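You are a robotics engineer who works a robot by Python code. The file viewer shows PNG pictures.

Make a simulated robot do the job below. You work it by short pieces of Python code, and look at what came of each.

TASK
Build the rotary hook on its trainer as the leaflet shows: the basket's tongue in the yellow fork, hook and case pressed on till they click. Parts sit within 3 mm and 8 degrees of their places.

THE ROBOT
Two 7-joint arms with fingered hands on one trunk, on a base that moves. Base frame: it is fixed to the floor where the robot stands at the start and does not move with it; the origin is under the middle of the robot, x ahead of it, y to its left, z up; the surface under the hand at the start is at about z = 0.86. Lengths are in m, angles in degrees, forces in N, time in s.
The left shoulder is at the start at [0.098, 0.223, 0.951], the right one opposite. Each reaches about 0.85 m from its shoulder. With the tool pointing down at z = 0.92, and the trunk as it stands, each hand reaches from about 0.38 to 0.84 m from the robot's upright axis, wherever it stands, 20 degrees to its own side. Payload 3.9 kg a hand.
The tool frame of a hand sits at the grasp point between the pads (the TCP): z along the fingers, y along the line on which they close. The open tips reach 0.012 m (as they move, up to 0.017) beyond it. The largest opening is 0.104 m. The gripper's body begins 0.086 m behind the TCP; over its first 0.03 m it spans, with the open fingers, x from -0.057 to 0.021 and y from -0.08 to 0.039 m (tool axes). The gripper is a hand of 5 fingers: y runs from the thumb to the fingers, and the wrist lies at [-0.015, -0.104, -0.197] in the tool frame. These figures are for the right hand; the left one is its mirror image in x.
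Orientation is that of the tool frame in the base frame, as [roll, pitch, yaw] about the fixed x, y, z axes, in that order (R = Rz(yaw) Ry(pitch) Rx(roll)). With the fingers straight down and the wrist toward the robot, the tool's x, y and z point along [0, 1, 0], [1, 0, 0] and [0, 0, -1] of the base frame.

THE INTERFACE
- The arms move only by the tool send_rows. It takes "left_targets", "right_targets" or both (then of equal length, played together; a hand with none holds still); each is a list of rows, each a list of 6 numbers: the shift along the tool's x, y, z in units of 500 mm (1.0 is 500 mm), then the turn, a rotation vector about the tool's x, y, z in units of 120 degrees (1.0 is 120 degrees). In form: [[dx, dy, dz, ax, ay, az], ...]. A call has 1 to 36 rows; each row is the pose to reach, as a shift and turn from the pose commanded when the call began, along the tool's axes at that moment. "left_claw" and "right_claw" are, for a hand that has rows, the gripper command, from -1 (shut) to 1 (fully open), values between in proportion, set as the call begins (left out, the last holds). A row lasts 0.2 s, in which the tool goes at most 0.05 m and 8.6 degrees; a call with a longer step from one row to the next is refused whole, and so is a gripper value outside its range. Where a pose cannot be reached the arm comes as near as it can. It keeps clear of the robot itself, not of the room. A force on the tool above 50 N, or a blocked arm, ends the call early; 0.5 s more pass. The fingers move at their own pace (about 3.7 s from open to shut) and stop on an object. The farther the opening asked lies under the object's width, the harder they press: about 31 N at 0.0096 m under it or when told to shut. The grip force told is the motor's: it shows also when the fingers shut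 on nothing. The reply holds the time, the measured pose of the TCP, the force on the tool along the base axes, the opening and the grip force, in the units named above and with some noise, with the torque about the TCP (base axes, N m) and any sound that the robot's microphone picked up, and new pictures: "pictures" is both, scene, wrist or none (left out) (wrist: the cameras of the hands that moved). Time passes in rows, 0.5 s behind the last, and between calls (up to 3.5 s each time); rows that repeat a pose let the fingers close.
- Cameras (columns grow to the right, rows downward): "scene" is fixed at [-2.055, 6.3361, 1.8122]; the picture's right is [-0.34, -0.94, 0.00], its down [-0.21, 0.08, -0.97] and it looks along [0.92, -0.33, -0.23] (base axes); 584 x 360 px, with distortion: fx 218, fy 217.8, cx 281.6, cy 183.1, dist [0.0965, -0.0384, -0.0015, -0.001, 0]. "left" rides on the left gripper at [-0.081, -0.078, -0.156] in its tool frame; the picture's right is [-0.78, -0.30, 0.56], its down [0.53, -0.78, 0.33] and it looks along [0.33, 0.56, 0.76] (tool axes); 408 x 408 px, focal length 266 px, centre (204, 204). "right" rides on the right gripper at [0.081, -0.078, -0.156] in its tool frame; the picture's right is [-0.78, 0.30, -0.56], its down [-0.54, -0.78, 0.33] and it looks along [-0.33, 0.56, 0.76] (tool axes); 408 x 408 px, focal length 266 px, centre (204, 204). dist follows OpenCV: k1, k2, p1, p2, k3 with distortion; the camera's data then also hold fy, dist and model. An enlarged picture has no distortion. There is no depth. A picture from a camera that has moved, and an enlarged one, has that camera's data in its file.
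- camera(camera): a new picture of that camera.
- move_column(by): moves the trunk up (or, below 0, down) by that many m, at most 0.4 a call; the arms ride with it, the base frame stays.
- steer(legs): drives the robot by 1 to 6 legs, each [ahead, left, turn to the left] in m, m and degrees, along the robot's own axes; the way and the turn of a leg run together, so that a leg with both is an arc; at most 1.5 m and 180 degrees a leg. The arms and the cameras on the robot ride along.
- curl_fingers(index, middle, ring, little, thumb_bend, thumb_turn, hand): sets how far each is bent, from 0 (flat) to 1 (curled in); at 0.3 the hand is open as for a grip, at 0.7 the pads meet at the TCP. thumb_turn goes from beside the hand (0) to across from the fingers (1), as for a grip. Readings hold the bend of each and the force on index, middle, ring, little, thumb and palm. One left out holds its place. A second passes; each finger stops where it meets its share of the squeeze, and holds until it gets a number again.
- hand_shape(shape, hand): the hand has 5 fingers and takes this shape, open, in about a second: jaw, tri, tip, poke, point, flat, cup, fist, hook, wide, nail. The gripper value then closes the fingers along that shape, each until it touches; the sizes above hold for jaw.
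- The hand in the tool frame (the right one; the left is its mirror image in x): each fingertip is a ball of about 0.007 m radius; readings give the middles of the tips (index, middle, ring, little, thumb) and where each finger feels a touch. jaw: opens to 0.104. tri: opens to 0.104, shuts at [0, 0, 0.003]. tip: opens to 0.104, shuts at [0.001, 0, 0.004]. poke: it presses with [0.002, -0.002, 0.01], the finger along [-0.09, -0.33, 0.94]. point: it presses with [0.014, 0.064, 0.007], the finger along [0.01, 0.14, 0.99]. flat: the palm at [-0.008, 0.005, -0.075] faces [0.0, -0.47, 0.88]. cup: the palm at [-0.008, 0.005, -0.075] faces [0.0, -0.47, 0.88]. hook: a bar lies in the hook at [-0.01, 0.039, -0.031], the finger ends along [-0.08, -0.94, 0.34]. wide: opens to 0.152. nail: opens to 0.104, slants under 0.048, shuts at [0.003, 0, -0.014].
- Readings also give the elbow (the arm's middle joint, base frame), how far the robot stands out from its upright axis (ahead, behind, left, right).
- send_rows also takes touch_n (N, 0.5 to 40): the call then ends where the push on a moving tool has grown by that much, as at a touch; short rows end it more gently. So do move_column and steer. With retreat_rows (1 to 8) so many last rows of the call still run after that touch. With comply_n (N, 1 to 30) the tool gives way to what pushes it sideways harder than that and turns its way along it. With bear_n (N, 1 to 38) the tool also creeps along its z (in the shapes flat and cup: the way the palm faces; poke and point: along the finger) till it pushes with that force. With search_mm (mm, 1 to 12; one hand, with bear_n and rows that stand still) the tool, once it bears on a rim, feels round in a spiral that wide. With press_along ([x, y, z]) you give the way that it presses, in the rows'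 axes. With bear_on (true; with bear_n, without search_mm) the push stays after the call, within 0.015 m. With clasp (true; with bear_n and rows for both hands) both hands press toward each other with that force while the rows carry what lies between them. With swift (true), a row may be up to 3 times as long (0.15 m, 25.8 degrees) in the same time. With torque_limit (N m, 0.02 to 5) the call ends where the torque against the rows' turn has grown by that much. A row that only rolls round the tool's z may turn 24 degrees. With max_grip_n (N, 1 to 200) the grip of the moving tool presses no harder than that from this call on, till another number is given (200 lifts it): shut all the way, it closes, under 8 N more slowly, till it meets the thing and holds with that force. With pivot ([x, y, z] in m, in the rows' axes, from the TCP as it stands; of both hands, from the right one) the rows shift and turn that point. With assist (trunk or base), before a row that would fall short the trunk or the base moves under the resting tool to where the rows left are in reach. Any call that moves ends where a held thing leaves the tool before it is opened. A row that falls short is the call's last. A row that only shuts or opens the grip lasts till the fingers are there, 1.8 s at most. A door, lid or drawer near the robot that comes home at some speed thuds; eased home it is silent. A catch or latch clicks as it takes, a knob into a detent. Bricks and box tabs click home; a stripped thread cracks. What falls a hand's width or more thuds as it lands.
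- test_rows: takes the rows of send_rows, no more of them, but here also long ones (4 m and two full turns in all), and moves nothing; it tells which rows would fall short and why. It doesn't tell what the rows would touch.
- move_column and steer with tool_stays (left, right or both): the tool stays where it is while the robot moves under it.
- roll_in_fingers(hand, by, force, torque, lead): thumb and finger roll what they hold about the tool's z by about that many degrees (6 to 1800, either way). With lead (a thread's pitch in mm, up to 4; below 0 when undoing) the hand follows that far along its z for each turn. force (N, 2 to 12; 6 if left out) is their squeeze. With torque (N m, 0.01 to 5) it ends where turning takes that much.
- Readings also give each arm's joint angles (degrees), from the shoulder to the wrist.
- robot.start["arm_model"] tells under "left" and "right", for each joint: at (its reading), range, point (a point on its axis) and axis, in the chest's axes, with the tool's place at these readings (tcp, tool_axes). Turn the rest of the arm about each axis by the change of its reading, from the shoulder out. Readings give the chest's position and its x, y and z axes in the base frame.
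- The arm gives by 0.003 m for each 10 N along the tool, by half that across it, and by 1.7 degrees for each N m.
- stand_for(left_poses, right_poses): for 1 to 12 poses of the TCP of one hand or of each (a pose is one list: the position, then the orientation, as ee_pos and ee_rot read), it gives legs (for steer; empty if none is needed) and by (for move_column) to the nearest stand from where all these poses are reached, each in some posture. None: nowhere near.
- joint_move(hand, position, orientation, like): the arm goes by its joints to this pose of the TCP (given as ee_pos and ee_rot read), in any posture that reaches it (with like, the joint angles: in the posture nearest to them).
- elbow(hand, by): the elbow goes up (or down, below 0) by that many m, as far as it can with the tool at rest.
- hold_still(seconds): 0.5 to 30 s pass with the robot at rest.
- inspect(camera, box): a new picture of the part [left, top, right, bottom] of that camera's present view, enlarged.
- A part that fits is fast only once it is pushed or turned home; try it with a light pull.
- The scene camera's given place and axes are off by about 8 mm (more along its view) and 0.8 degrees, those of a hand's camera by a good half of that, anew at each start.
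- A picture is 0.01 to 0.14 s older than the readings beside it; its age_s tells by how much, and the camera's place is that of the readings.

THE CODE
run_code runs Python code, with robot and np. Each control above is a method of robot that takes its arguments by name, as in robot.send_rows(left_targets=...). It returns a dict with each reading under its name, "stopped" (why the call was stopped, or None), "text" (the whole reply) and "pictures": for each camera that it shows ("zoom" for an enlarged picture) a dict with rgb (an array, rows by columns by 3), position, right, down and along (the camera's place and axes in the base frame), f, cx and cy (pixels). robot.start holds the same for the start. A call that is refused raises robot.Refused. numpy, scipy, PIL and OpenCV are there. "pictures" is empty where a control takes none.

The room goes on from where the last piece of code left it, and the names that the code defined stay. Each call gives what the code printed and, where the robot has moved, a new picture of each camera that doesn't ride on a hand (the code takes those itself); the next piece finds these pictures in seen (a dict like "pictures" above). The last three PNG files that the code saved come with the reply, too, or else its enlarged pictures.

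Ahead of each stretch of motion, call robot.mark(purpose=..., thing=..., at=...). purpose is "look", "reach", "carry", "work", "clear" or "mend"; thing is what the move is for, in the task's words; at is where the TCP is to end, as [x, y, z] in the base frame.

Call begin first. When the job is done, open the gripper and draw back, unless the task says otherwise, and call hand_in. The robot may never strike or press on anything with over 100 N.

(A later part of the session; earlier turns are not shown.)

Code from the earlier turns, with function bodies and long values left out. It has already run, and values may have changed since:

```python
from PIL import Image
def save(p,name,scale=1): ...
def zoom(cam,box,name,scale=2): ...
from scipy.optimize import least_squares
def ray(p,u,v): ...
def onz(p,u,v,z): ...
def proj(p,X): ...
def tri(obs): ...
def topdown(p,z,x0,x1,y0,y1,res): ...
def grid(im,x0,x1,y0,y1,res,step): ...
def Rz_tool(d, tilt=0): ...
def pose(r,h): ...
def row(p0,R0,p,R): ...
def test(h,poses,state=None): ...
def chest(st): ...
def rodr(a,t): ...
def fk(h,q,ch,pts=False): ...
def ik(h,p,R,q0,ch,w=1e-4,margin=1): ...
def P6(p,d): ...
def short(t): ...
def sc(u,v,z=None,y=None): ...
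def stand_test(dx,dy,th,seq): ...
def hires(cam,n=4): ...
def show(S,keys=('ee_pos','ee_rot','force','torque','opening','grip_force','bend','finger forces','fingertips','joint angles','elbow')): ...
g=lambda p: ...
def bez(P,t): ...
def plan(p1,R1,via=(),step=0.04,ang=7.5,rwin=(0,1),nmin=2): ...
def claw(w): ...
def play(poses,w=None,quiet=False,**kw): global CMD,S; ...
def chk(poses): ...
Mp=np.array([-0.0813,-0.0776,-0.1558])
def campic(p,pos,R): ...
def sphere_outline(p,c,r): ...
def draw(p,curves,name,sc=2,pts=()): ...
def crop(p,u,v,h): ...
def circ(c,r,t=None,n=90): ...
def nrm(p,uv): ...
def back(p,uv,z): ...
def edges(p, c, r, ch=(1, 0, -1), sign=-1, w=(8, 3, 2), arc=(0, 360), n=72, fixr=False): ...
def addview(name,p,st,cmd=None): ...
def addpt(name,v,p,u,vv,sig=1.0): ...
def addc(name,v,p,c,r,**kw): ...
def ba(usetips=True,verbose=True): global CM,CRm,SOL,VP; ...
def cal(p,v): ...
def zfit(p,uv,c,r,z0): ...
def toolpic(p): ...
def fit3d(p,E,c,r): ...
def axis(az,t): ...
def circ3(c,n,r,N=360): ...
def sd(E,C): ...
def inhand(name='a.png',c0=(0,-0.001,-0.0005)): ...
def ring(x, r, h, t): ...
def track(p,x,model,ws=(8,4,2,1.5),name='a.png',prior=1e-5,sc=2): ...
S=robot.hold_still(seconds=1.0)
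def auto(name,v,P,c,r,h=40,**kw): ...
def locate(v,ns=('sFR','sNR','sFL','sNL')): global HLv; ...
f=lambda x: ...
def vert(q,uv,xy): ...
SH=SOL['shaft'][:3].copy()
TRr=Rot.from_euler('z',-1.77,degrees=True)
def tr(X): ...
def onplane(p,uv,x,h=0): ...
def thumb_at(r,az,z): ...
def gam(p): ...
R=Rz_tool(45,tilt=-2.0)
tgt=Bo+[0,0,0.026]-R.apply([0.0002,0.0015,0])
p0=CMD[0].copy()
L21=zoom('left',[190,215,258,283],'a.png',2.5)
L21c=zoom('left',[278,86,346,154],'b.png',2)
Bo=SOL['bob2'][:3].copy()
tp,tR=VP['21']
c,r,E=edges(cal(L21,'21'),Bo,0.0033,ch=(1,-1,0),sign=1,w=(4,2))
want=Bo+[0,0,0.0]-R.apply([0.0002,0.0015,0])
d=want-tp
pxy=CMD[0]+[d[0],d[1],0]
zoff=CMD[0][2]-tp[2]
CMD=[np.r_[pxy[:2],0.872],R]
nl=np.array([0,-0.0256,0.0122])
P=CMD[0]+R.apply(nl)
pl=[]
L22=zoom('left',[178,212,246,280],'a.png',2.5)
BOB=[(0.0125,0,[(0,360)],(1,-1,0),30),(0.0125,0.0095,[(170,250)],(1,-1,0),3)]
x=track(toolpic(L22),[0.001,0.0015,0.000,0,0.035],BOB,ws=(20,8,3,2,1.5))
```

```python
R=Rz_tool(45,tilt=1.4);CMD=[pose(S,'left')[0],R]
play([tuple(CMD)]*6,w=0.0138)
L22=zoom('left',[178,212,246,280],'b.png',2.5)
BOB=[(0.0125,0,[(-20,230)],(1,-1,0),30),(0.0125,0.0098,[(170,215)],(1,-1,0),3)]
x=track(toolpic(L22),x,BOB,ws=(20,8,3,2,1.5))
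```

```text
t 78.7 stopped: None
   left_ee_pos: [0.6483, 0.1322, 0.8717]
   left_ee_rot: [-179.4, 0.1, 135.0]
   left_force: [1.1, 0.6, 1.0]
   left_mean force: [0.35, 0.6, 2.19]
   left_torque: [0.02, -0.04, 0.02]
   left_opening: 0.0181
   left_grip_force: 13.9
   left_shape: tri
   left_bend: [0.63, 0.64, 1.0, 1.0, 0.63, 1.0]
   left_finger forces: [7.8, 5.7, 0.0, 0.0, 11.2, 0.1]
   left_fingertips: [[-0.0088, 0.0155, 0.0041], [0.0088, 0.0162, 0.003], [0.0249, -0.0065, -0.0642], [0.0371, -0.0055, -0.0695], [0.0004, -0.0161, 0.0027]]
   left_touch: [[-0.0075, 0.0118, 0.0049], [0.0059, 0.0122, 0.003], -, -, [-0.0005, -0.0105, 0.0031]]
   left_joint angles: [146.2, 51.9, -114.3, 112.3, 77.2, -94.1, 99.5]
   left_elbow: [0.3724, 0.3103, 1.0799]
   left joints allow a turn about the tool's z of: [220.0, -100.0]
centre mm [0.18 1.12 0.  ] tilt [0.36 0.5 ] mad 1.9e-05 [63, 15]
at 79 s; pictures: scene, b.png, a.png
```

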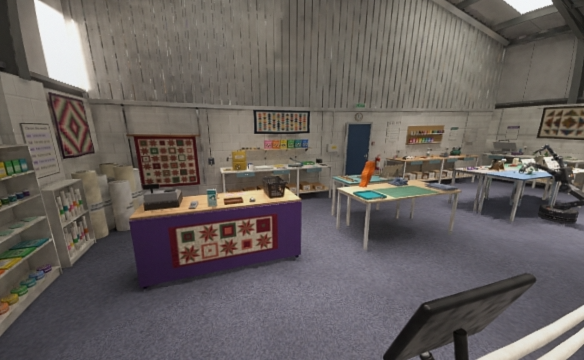

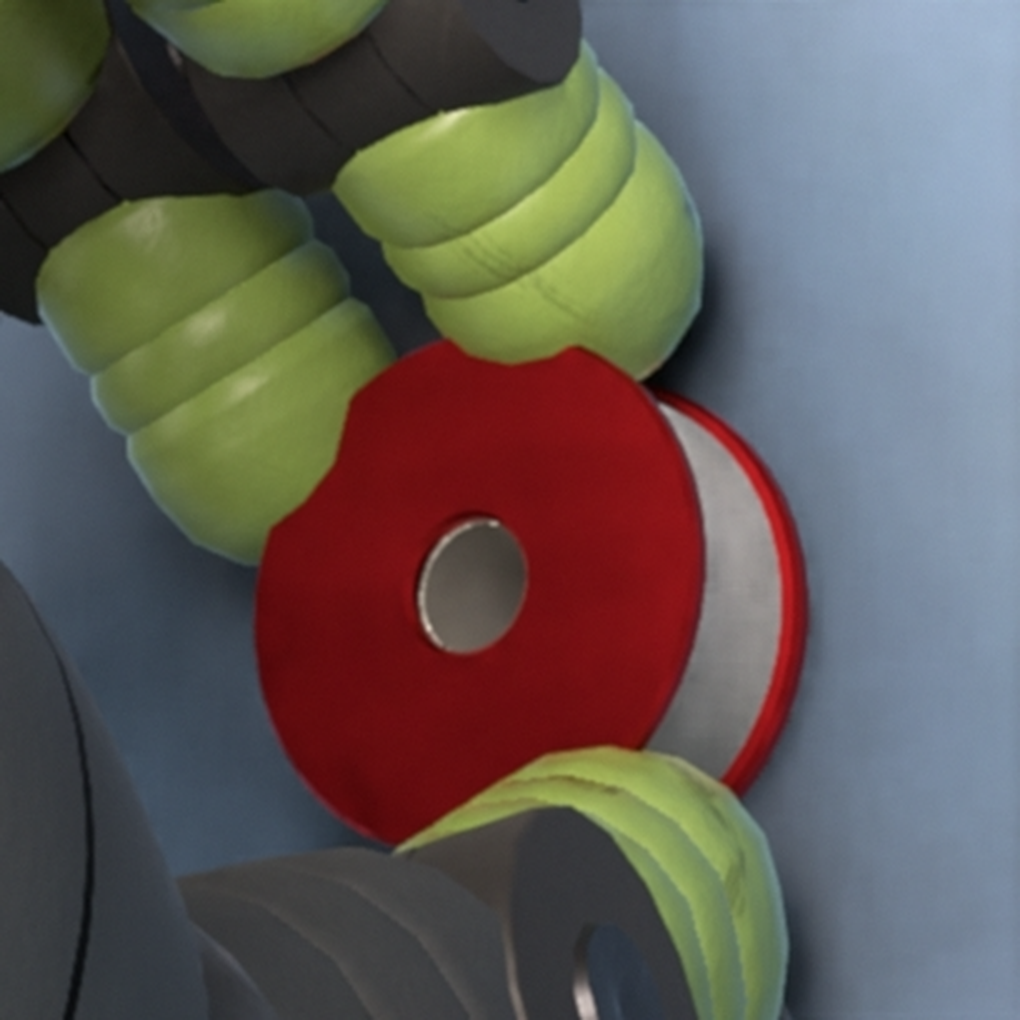

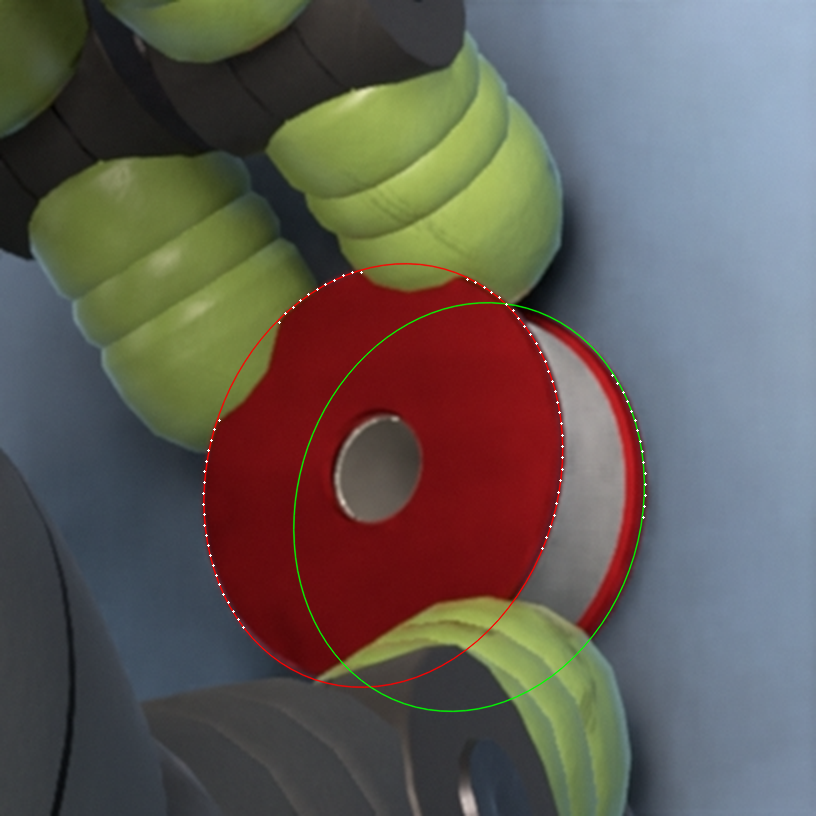

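```python
robot.mark(purpose='carry',thing='bobbin',at=[SH[0],SH[1],0.943])
p0=CMD[0].copy()
play([(p0+[0,0,z],R) for z in (0.004,0.011,0.018)])
L23=zoom('left',[178,212,246,280],'a.png',2.5)
x=track(toolpic(L23),x,BOB,ws=(20,8,3,2,1.5))
```

```text
t 79.8 stopped: None
   left_ee_pos: [0.6477, 0.1326, 0.8904]
   left_ee_rot: [-179.3, 0.1, 135.0]
   left_force: [0.6, 0.5, -0.3]
   left_torque: [-0.02, 0.04, -0.04]
   left_opening: 0.018
   left_grip_force: 12.4
   left_shape: tri
   left_bend: [0.63, 0.64, 1.0, 1.0, 0.63, 1.0]
   left_finger forces: [5.7, 4.8, 0.1, 0.0, 10.4, 0.0]
   left_fingertips: [[-0.0086, 0.0157, 0.0046], [0.0103, 0.016, 0.0043], [0.0249, -0.0037, -0.0666], [0.0371, -0.0055, -0.0695], [0.0004, -0.0161, 0.0027]]
   left_touch: [[-0.0074, 0.0115, 0.0044], [0.0074, 0.0122, 0.0027], -, -, [0.0, -0.0106, 0.0037]]
   left_joint angles: [147.5, 51.6, -113.0, 111.0, 78.8, -95.7, 97.9]
   left_elbow: [0.3697, 0.3069, 1.0829]
   left joints allow a turn about the tool's z of: [200.0, -110.0]
centre mm [ 0.17  0.93 -0.26] tilt [-0.61 -0.15] mad 1.3e-05 [62, 15]
at 80 s; pictures: scene, a.png
```

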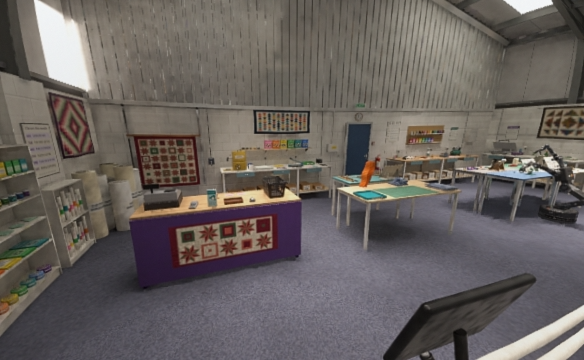

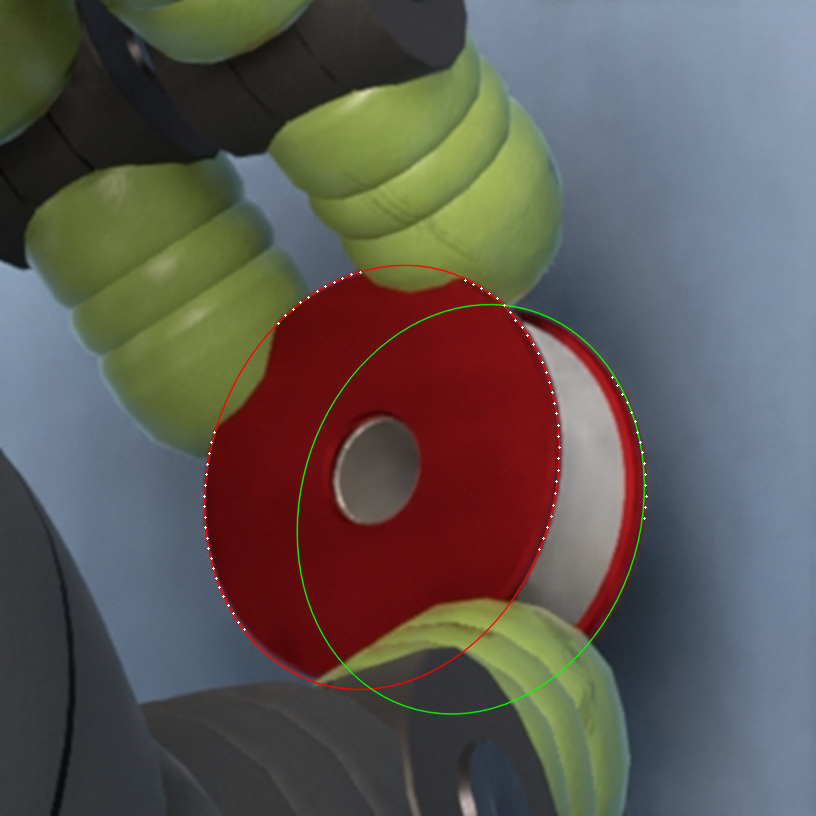

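```python
R=Rz_tool(45,tilt=0.8)
tgt=np.r_[SH[:2],0.957]-R.apply([0.0007,0.0015,0])
pl=plan(tgt,R,via=[CMD[0]+[0,0,0.085],[0.59,0.112,0.972]],step=0.025)
print(np.array([p for p,_ in pl]),chk(pl))
play(pl)
L24=zoom('left',[178,212,246,280],'a.png',2.5)
x=track(toolpic(L24),x,BOB,ws=(10,5,3,2,1.5))
L24w=zoom('left',[186,204,284,302],'b.png',2.5)
tp,tR=locate('24')
```

```text
[[0.648  0.1325 0.8968]
 [0.6467 0.1321 0.9114]
 [0.6408 0.13   0.9325]
 [0.6286 0.1259 0.9502]
 [0.6105 0.1198 0.961 ]
 [0.5899 0.1131 0.9649]
 [0.5688 0.1065 0.9644]
 [0.5479 0.1002 0.9615]
 [0.5341 0.0961 0.9586]
 [0.5271 0.0941 0.957 ]] every row is in reach
t 82.3 stopped: None
   left_ee_pos: [0.5248, 0.0937, 0.9565]
   left_ee_rot: [180.0, 0.1, 134.9]
   left_force: [-0.3, 0.7, 0.6]
   left_torque: [-0.02, 0.0, -0.02]
   left_opening: 0.018
   left_grip_force: 13.8
   left_shape: tri
   left_bend: [0.63, 0.64, 1.0, 1.0, 0.63, 1.0]
   left_finger forces: [6.4, 5.5, 0.0, 0.1, 11.5, 0.1]
   left_fingertips: [[-0.0086, 0.0157, 0.0046], [0.0103, 0.016, 0.0043], [0.0249, -0.0037, -0.0666], [0.0371, -0.0055, -0.0695], [0.0004, -0.0161, 0.0027]]
   left_touch: [[-0.0074, 0.0117, 0.004], [0.0066, 0.0124, 0.0032], -, -, [0.0003, -0.0108, 0.0034]]
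   left_joint angles: [161.1, 53.0, -104.5, 127.2, 96.8, -109.6, 109.4]
   left_elbow: [0.3315, 0.3115, 1.1178]
   left joints allow a turn about the tool's z of: [250.0, -80.0]
centre mm [0.64 1.47 0.73] tilt [-0.12  0.21] mad 1.7e-05 [62, 13]
24 [0.5245 0.093  0.9546] [0.5248 0.0937 0.9565] [179.9905   0.0903 135.0125] [180.    0.1 134.9] [0.5271 0.0941 0.957 ]
located 3 screws [0.5248 0.0931 0.9553] [179.97   0.09 134.98] cost 0.6
at 82 s; pictures: scene, a.png, b.png
```

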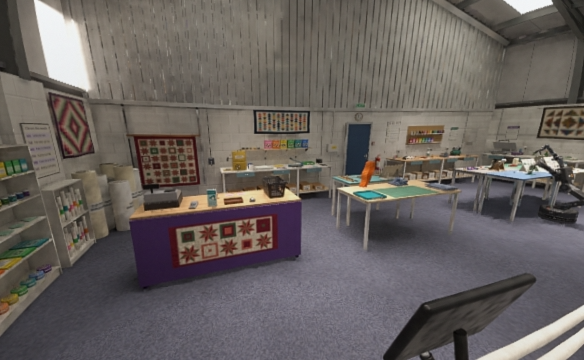

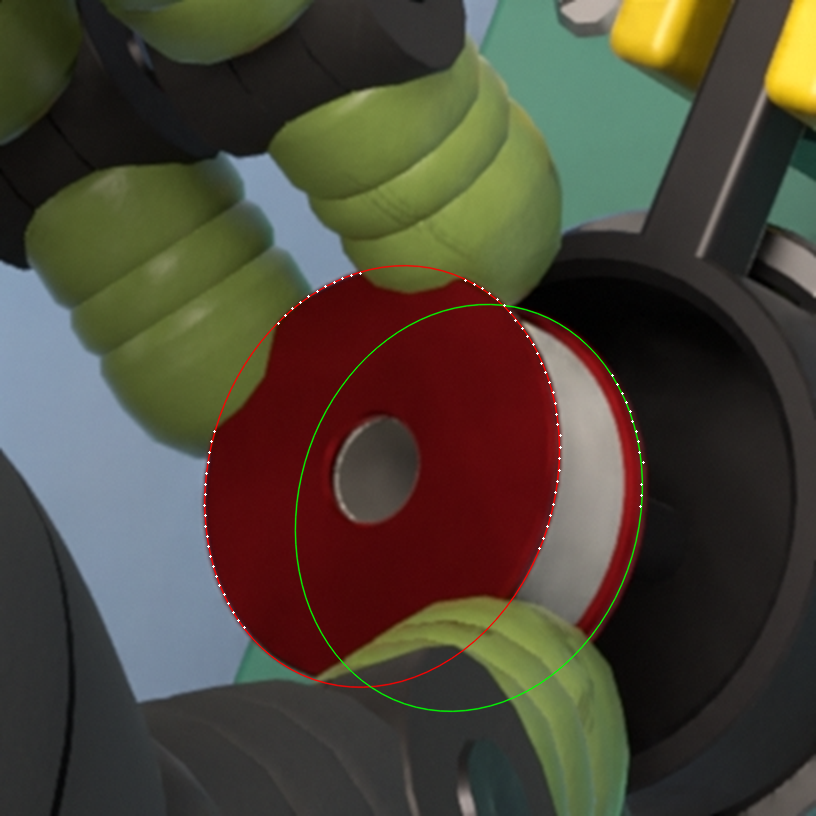

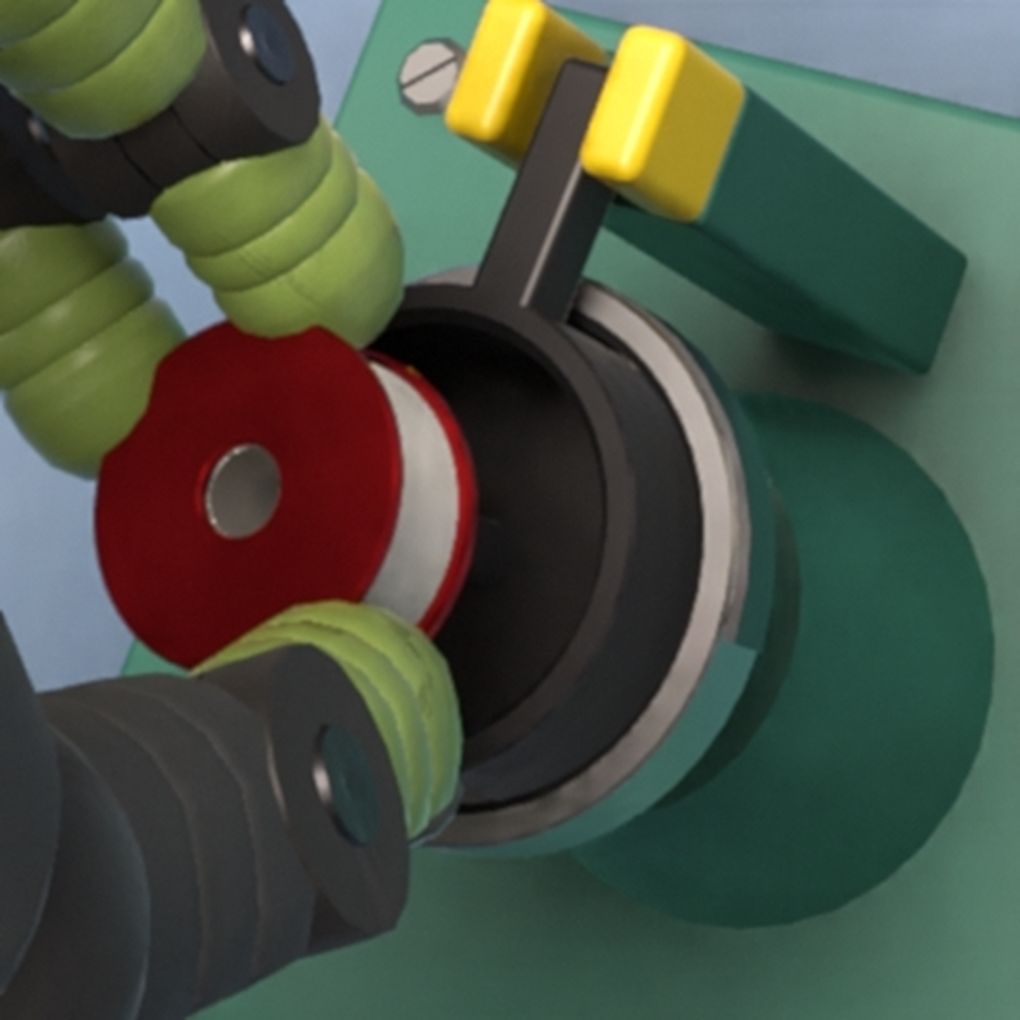

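```python
q=cal(gam(L24w),'24')
for z in (0.9305,0.9315):
    c,r,E=edges(q,np.r_[SH[:2],z],0.0188,ch=(1,1,1),w=(4,2),arc=[(-130,-15),(12,35)],fixr=True);print('basket',tr(c),len(E))
BC=np.r_[SH[:2],0.931]+TRr.apply([-0.0003,0.0002,0])
def bobbottom(x,tp,tR):
    xc=CM+(x[:3]-CM)*(0.001-CM[2])/(x[2]-CM[2]);return tp+tR.apply(xc+0.01*np.array([x[3],x[4],1]))
b=bobbottom(x,tp,tR);print('bobbin bottom',tr(b))
d=BC-b;p=CMD[0]+[d[0],d[1],0.9395-b[2]]
play([(p+[0,0,0.002],R),(p,R)],quiet=True)
L25=zoom('left',[178,212,246,280],'a.png',2.5)
x=track(toolpic(L25),x,BOB,ws=(5,3,2,1.5))
tp,tR=locate('25');b=bobbottom(x,tp,tR);print('bobbin bottom',tr(b))
```

```text
basket [  0.2391   0.8898 930.5   ] 11
basket [  0.217    0.4143 931.5   ] 9
bobbin bottom [ -2.2337  -0.929  944.2529]
centre mm [0.68 1.37 0.83] tilt [-0.19  0.65] mad 1.4e-05 [62, 14]
25 [0.529  0.0937 0.9507] [0.5274 0.0946 0.9513] [-179.9068    0.123   134.9764] [-179.9    0.   134.9] [0.5291 0.0952 0.9523]
located 3 screws [0.5279 0.0943 0.9514] [-179.93    0.05  134.97] cost 0.8
bobbin bottom [  0.7473   0.2747 940.4369]
at 83 s; pictures: scene, a.png
```

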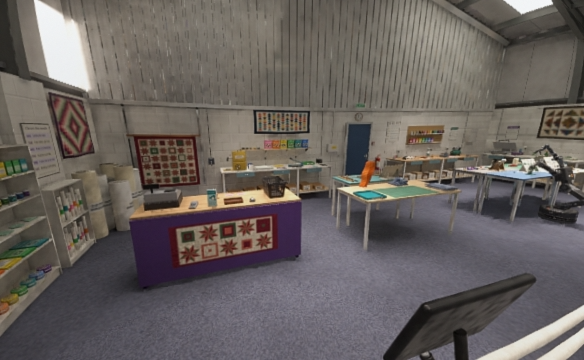

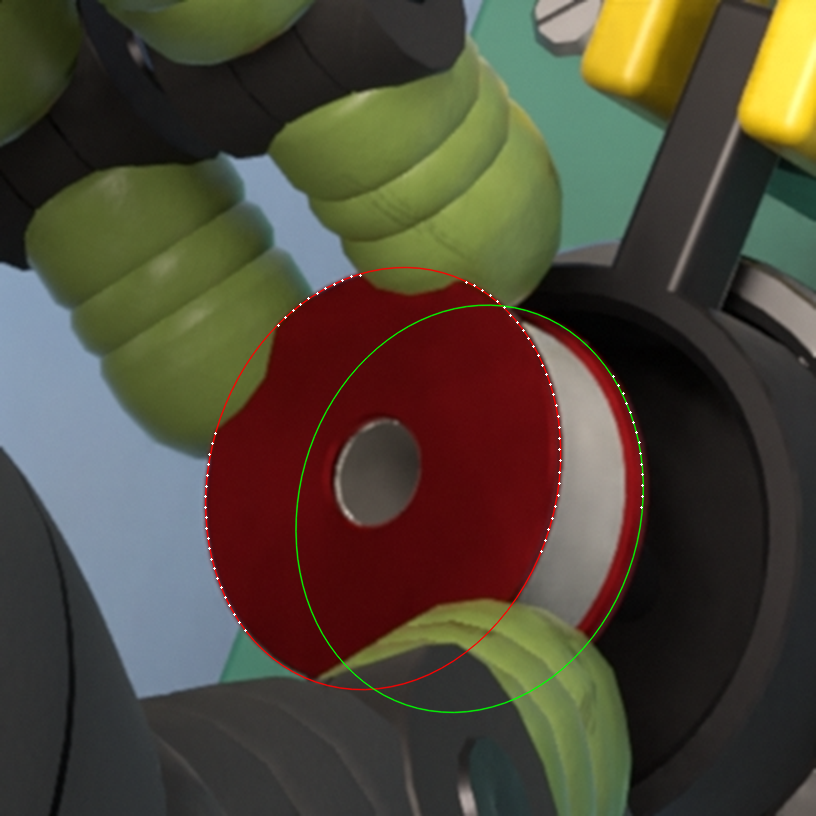

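```python
p0=CMD[0]+[-0.0006,0,0]
play([(p0+[0,0,-z],R) for z in (0.0015,0.003,0.0045,0.006,0.0075,0.0087,0.0097)],touch_n=2.5)
L26=zoom('left',[178,212,246,280],'b.png',2.5)
x=track(toolpic(L26),x,BOB,ws=(12,5,3,2,1.5))
tp,tR=locate('26');b=bobbottom(x,tp,tR);print('bobbin bottom',tr(b))
```

```text
t 85.3 stopped: stopped in row 7 (left hand): the force on the tool changed by as much as was asked; the commanded pose now lies on the row's line, as far along as the tool got
   left_ee_pos: [0.5282, 0.0948, 0.9431]
   left_ee_rot: [-179.9, 0.0, 134.9]
   left_force: [0.6, -0.7, 0.2]
   left_torque: [0.04, -0.01, -0.03]
   left_opening: 0.0182
   left_grip_force: 13.7
   left_shape: tri
   left_bend: [0.64, 0.64, 1.0, 1.0, 0.63, 1.0]
   left_finger forces: [7.1, 5.8, 0.0, 0.0, 12.1, 0.0]
   left_fingertips: [[-0.0086, 0.0157, 0.0046], [0.009, 0.016, 0.0029], [0.0249, -0.0037, -0.0666], [0.0371, -0.0055, -0.0695], [0.0004, -0.0161, 0.0027]]
   left_touch: [[-0.0077, 0.0109, 0.0033], [0.0064, 0.0122, 0.0032], -, -, [0.0004, -0.0106, 0.0025]]
   left_joint angles: [159.6, 53.6, -105.1, 128.4, 95.2, -108.7, 110.2]
   left_elbow: [0.3326, 0.3154, 1.1102]
   left joints allow a turn about the tool's z of: [250.0, -80.0]
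   stopped in row 7 (left hand): the force on the tool changed by as much as was asked; the commanded pose now lies on the row's line, as far along as the tool got
centre mm [0.25 1.04 0.06] tilt [-0.36  0.15] mad 1.3e-05 [61, 15]
26 [0.5295 0.0958 0.9427] [0.5282 0.0948 0.9431] [-179.9232    0.008   135.0678] [-179.9    0.   134.9] [0.5282 0.0948 0.9431]
located 2 screws [0.5279 0.0949 0.9425] [-179.9    -0.    135.01] cost 2.0
bobbin bottom [  0.7275   0.7765 931.4941]
at 85 s; pictures: scene, b.png, a.png
```

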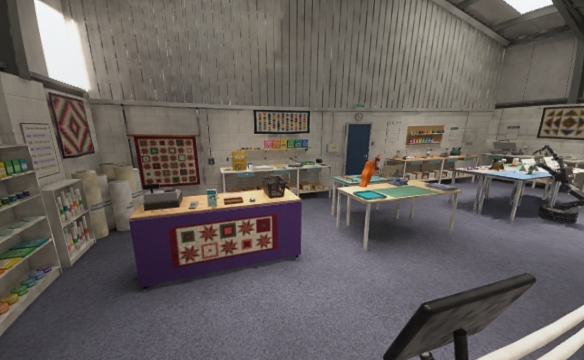

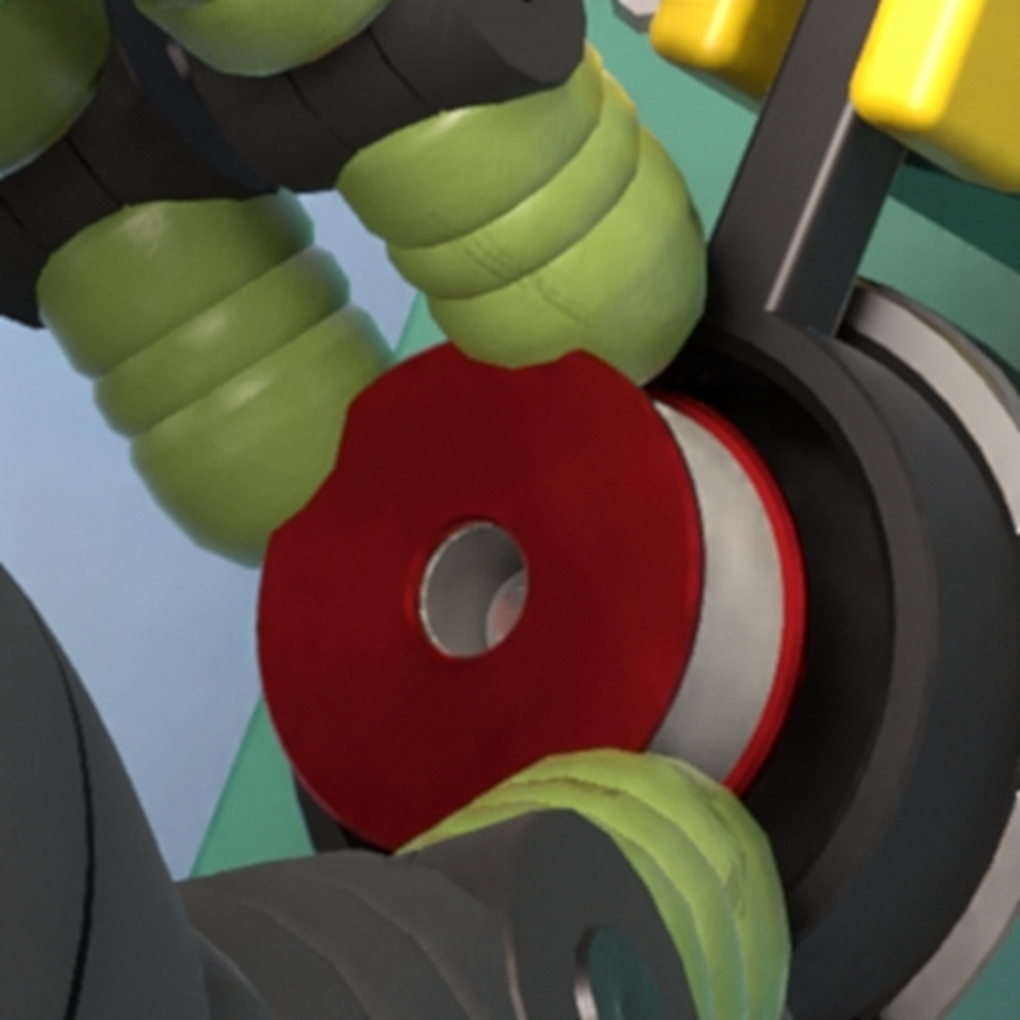

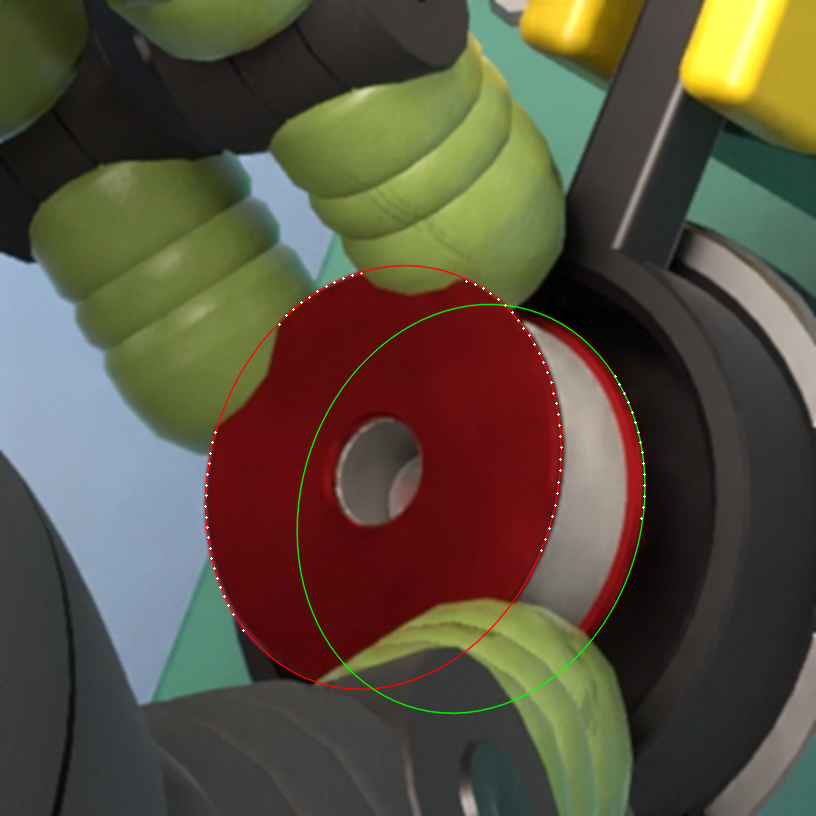

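```python
CMD=[tp.copy(),R]
robot.mark(purpose='clear',thing='bobbin',at=[SH[0],SH[1],0.96])
p=CMD[0]+[-0.0004,-0.0004,0.0004]
play([(p,R)],w=0.0195,quiet=True);print(S['left_opening'],S['left_finger forces'],S['stopped'])
play([(p,R)],w=0.030)
L27=zoom('left',[168,198,266,296],'b.png',2.5)
tp,tR=locate('27')
```

```text
0.0196 [0.6, 0.6, 0.0, 0.0, 0.9, 0.0] None
t 87.0 stopped: None
   left_ee_pos: [0.5263, 0.0945, 0.9443]
   left_ee_rot: [-179.9, 0.0, 134.9]
   left_force: [-0.2, -0.4, -0.9]
   left_mean force: [0.22, -0.09, -0.08]
   left_torque: [0.0, 0.01, 0.01]
   left_opening: 0.0307
   left_grip_force: 0.0
   left_shape: tri
   left_bend: [0.59, 0.58, 0.98, 0.99, 0.58, 1.0]
   left_finger forces: [0.0, 0.0, 0.1, 0.0, 0.1, 0.0]
   left_fingertips: [[-0.0087, 0.0229, 0.0032], [0.009, 0.0222, 0.0043], [0.0255, -0.0068, -0.0599], [0.0363, -0.0084, -0.0651], [-0.0001, -0.023, 0.0026]]
   left_joint angles: [159.7, 53.5, -105.0, 128.4, 95.5, -108.7, 110.3]
   left_elbow: [0.335, 0.3136, 1.1114]
   left joints allow a turn about the tool's z of: [250.0, -80.0]
27 [0.5269 0.0938 0.9432] [0.5263 0.0945 0.9443] [-179.923     0.0643  135.1007] [-179.9    0.   134.9] [0.5275 0.0945 0.9429]
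located 2 screws [0.527  0.0938 0.9434] [-179.92    0.04  135.  ] cost 0.6
at 87 s; pictures: scene, b.png
```

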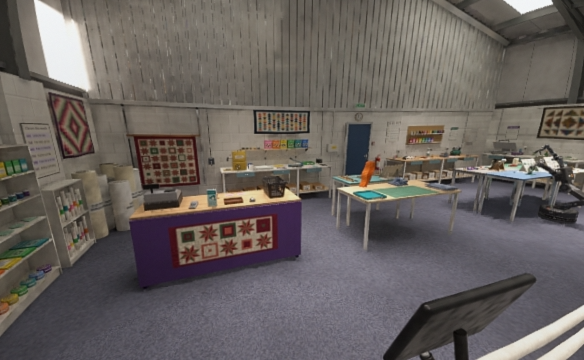

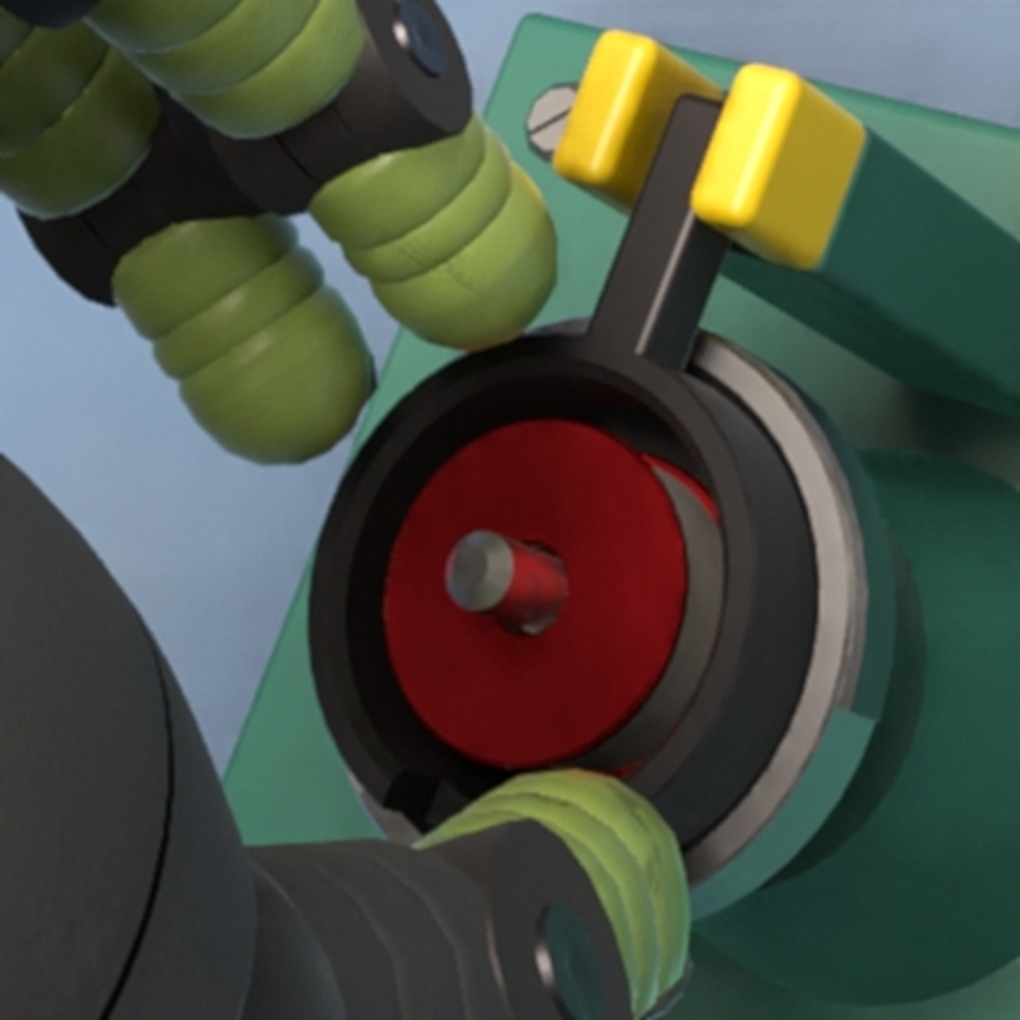

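```python
q=cal(gam(L27),'27')
def concentric(q,z,r,**kw):
    # height at which a ring of known radius is nearest to the shaft's axis
    c,_,E=edges(q,np.r_[SH[:2],z],r,**kw);o=q['position'];d=c-o;l=((SH[:2]-o[:2])@d[:2])/(d[:2]@d[:2]);return tr(o+d*l),round(_*l*1e3,2),tr(c)
print('basket',concentric(q,0.931,0.0188,ch=(-1,-1,-1),w=(4,2),arc=(55,150),fixr=True))
print('post',concentric(q,0.9366,0.00285,ch=(0,1,1),w=(4,2),fixr=True))
print('bobbin',concentric(q,0.9293,0.0124,ch=(1,-1,0),w=(5,2)))
print('hook',concentric(q,0.9228,0.02016,ch=(1,1,1),sign=1,w=(4,2),arc=(-130,0),fixr=True))
for uv in [(586,333),(680,95),(640,354)]: print('tongue',tr(back(q,np.array(uv)/2.5,0.931)[0]))
ba(True,False);Ca=SOL['case'][:3].copy();print(Ca,SOL['lug'])
q=cal(L21c,'21')
o,d=ray(q,560/2,408/2);l=least_squares(lambda l:np.linalg.norm((o+d*l)[:2]-Ca[:2])-0.0152,[0.15]).x;X=o+d*l;print('lug root',X-Ca);zl=X[2]
for uv in [(580,348),(738,340),(718,402)]: print(back(q,np.array(uv)/2,zl)[0]-Ca)
print('lug bottom',vert(q,(580/2,462/2),X)-Ca)
print('case bottom',zfit(q,np.array([(330,696),(450,665),(570,580)])/2,Ca,0.0152,0.861)-Ca[2])
for uv in [(321,158),(408,151),(279,279),(366,275)]: print('latch',back(q,np.array(uv)/2,Ca[2]+0.0005)[0]-Ca)
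```

```text
basket (array([  0.0467,   0.0013, 930.0076]), np.float64(18.91), array([  0.0652,  -0.6528, 931.    ]))
post (array([  0.0695,   0.0019, 936.0146]), np.float64(2.86), array([  0.0807,  -0.3981, 936.6   ]))
bobbin (array([  0.0623,   0.0018, 929.2515]), np.float64(12.74), array([  0.0632,  -0.0301, 929.3   ]))
hook (array([ -0.1944,  -0.0059, 923.3731]), np.float64(20.09), array([ -0.2054,   0.3575, 922.8   ]))
tongue [ 18.7413   2.0973 931.    ]
tongue [ 37.6292   1.816  931.    ]
tongue [ 18.5252  -2.8907 931.    ]
[0.7712 0.1078 0.8792] [0.7711 0.0832 0.8735]
lug root [-0.0022 -0.015  -0.0055]
[ 0.0021 -0.0151 -0.0055]
[ 0.0021 -0.0243 -0.0055]
[-0.0023 -0.0243 -0.0055]
lug bottom [-0.0023 -0.015  -0.0112]
case bottom -0.018203586607927424
latch [0.0136 0.003  0.0005]
latch [ 0.0135 -0.0028  0.0005]
latch [0.0044 0.003  0.0005]
latch [ 0.0042 -0.0027  0.0005]
at 87 s; pictures: none, as the robot has not moved
```

```python
R=Rz_tool(0,tilt=0.3);p0=CMD[0].copy()
tgt=Ca+[0,0,0.024]-R.apply([0.0003,0.0013,0])
robot.mark(purpose='reach',thing='case',at=[Ca[0],Ca[1],0.8795])
pl=plan(tgt,R,via=[p0+[0,0,0.05],tgt+[-0.02,0,0.065]],step=0.033,rwin=(0.08,0.95))
print(np.array([p for p,_ in pl[:4]]),chk(pl))
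play(pl,w=0.042)
L28=zoom('left',[194,219,262,287],'b.png',2.5);addview('28',L28,S,list(CMD))
ba(True,False)
im2=addc('case','28',cal(L28,'28'),SOL['case'][:3],0.015,ch=(1,0,-0.5),w=(14,6,3,2))
ba(True,False);tp,tR=VP['28'];Ca=SOL['case'][:3].copy();print(SOL['case'],'in tool',tR.inv().apply(Ca-tp))
Image.fromarray(im2).save('a.png')
```

```text
[[0.5306 0.0947 0.9524]
 [0.5475 0.0957 0.9631]
 [0.5773 0.0974 0.9688]
 [0.6077 0.0991 0.9692]] every row is in reach
t 89.7 stopped: None
   left_ee_pos: [0.768, 0.1084, 0.9056]
   left_ee_rot: [179.9, -0.4, 90.3]
   left_force: [-0.5, 0.1, -0.4]
   left_torque: [-0.02, -0.02, 0.0]
   left_opening: 0.0416
   left_grip_force: 0.0
   left_shape: tri
   left_bend: [0.54, 0.54, 0.95, 0.96, 0.55, 1.0]
   left_finger forces: [0.0, 0.1, 0.0, 0.1, 0.1, 0.0]
   left_fingertips: [[-0.0091, 0.0277, 0.0043], [0.0086, 0.0275, 0.0039], [0.0244, -0.0074, -0.0549], [0.0359, -0.0094, -0.063], [-0.0004, -0.0287, 0.0034]]
   left_joint angles: [136.0, 46.6, -104.4, 84.7, 84.7, -68.6, 40.1]
   left_elbow: [0.411, 0.2872, 1.0573]
   left joints allow a turn about the tool's z of: [90.0, -110.0]
28 [0.77   0.1081 0.9058] [0.768  0.1084 0.9056] [179.8869  -0.301   90.2238] [179.9  -0.4  90.3] [0.7699 0.1075 0.9032]
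case 28 [0.7706 0.1086 0.8792] 0.01512 64
[0.7709 0.1078 0.8795 0.015 ] in tool [-0.0003  0.0011  0.0253]
at 90 s; pictures: scene, b.png, a.png
```

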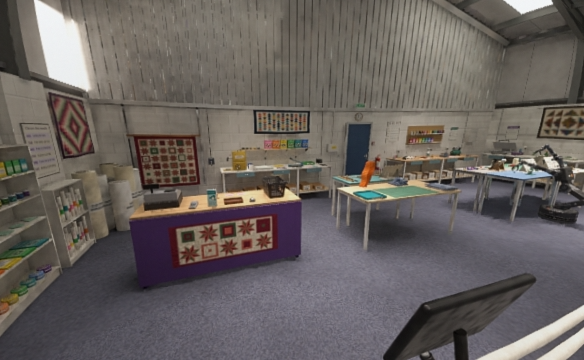

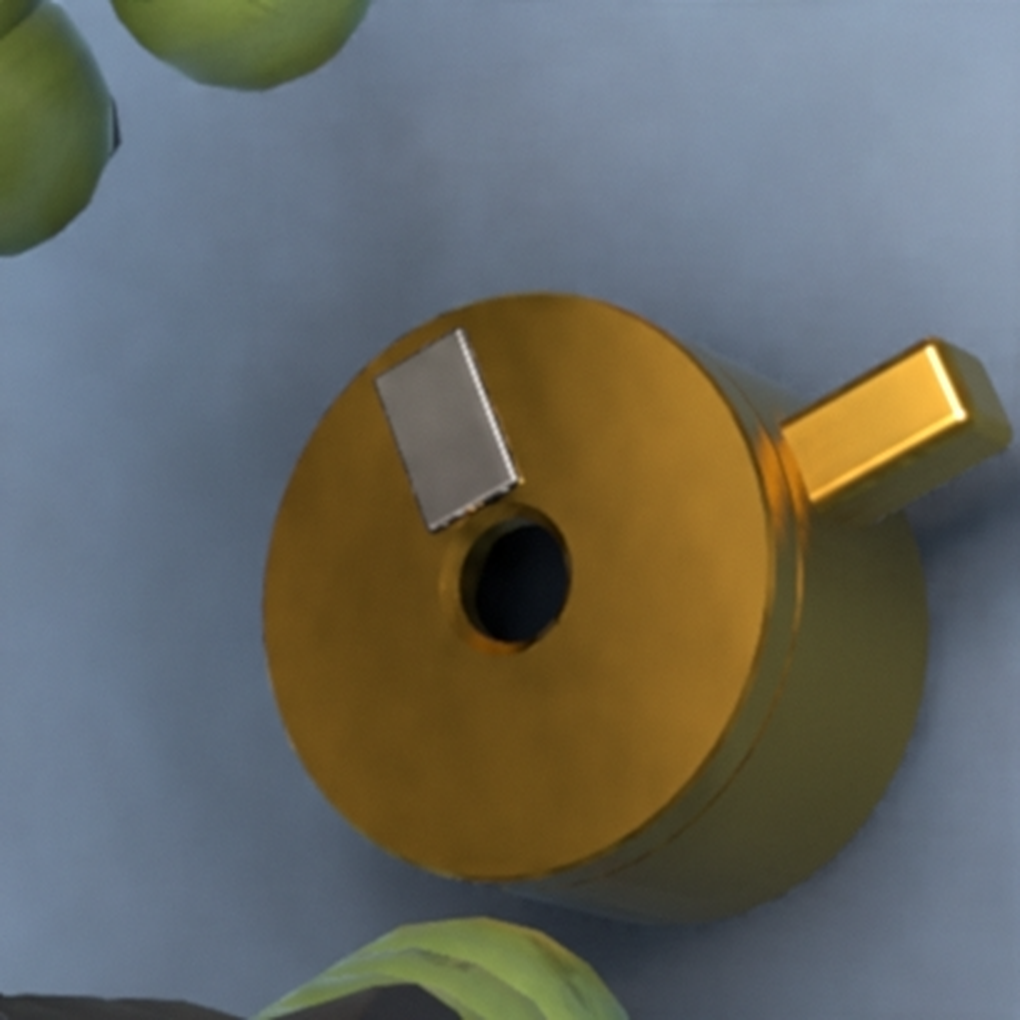

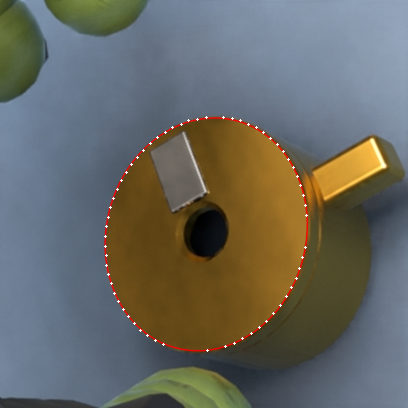

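```python
p=CMD[0]+tR.apply([-0.0004,0,0.0255])
play(plan(p,R,step=0.012),quiet=True)
L29=zoom('left',[178,208,254,284],'a.png',2.5)
CASE=[(0.0150,0,[(-60,130)],(1,0,-0.5),30),(0.0148,0,[(195,280)],(1,0,-0.5),30),(0.0152,0.0182,[(200,260)],(0,0,-1),3)]
x=track(toolpic(L29),[0.0,0.001,0,0,0],CASE,ws=(16,6,3,2,1.5));print(S['left_ee_pos'])
```

```text
centre mm [-0.65 -1.52 -3.14] tilt [0.21 0.07] mad 3.4e-05 [60, 27, 0]
[0.7709, 0.1074, 0.8793]
at 91 s; pictures: scene, a.png
```

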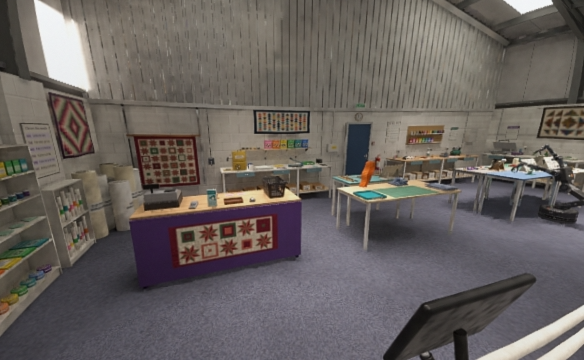

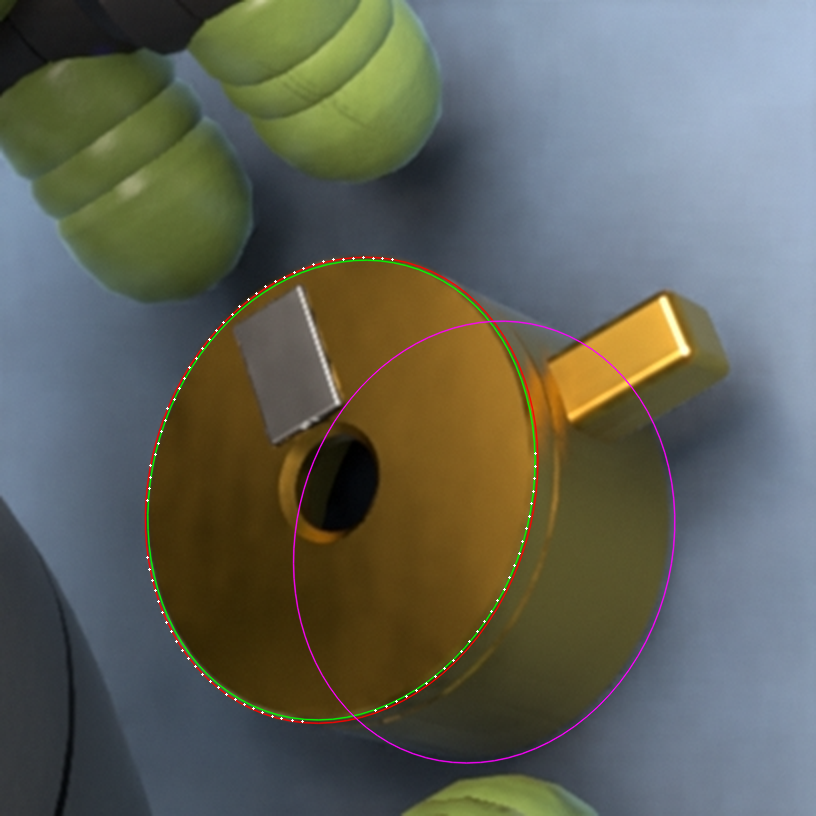

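```python
p=CMD[0]+tR.apply([0.0007,-0.0008,0])
play([(p,R)]*6,w=0.0192)
L30=zoom('left',[178,208,254,284],'b.png',2.5)
CASE=[(0.0153,0,[(-50,40),(80,100)],(1,0,-0.5),30),(0.0151,0,[(195,230)],(1,0,-0.5),30),(0.0152,0.0183,[(195,225)],(0,0,-3),4)]
x=track(toolpic(L30),[0.0003,0.001,0,0,0],CASE,ws=(12,6,3,2,1.5),prior=1e-3)
```

```text
t 92.4 stopped: None
   left_ee_pos: [0.7702, 0.1067, 0.8794]
   left_ee_rot: [179.8, -0.2, 90.3]
   left_force: [0.6, 0.5, -0.1]
   left_mean force: [-0.13, -0.18, -0.04]
   left_torque: [0.02, -0.01, -0.02]
   left_opening: 0.0234
   left_grip_force: 12.1
   left_shape: tri
   left_bend: [0.61, 0.61, 0.99, 1.0, 0.61, 1.0]
   left_finger forces: [6.8, 6.8, 0.0, 0.0, 12.7, 0.0]
   left_fingertips: [[-0.0087, 0.0178, 0.0036], [0.0098, 0.0182, 0.0027], [0.0251, -0.007, -0.061], [0.0364, -0.0068, -0.0667], [0.0001, -0.018, 0.0021]]
   left_touch: [[-0.0059, 0.0143, 0.0032], [0.0063, 0.0146, 0.0031], -, -, [0.0004, -0.0132, 0.0026]]
   left_joint angles: [133.6, 47.6, -104.8, 86.9, 82.2, -66.4, 42.1]
   left_elbow: [0.4107, 0.2922, 1.0479]
   left joints allow a turn about the tool's z of: [90.0, -110.0]
centre mm [ 0.61  1.4  -0.2 ] tilt [ 1.8  -1.79] mad 2.7e-05 [34, 9, 10]
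at 92 s; pictures: scene, b.png, a.png
```

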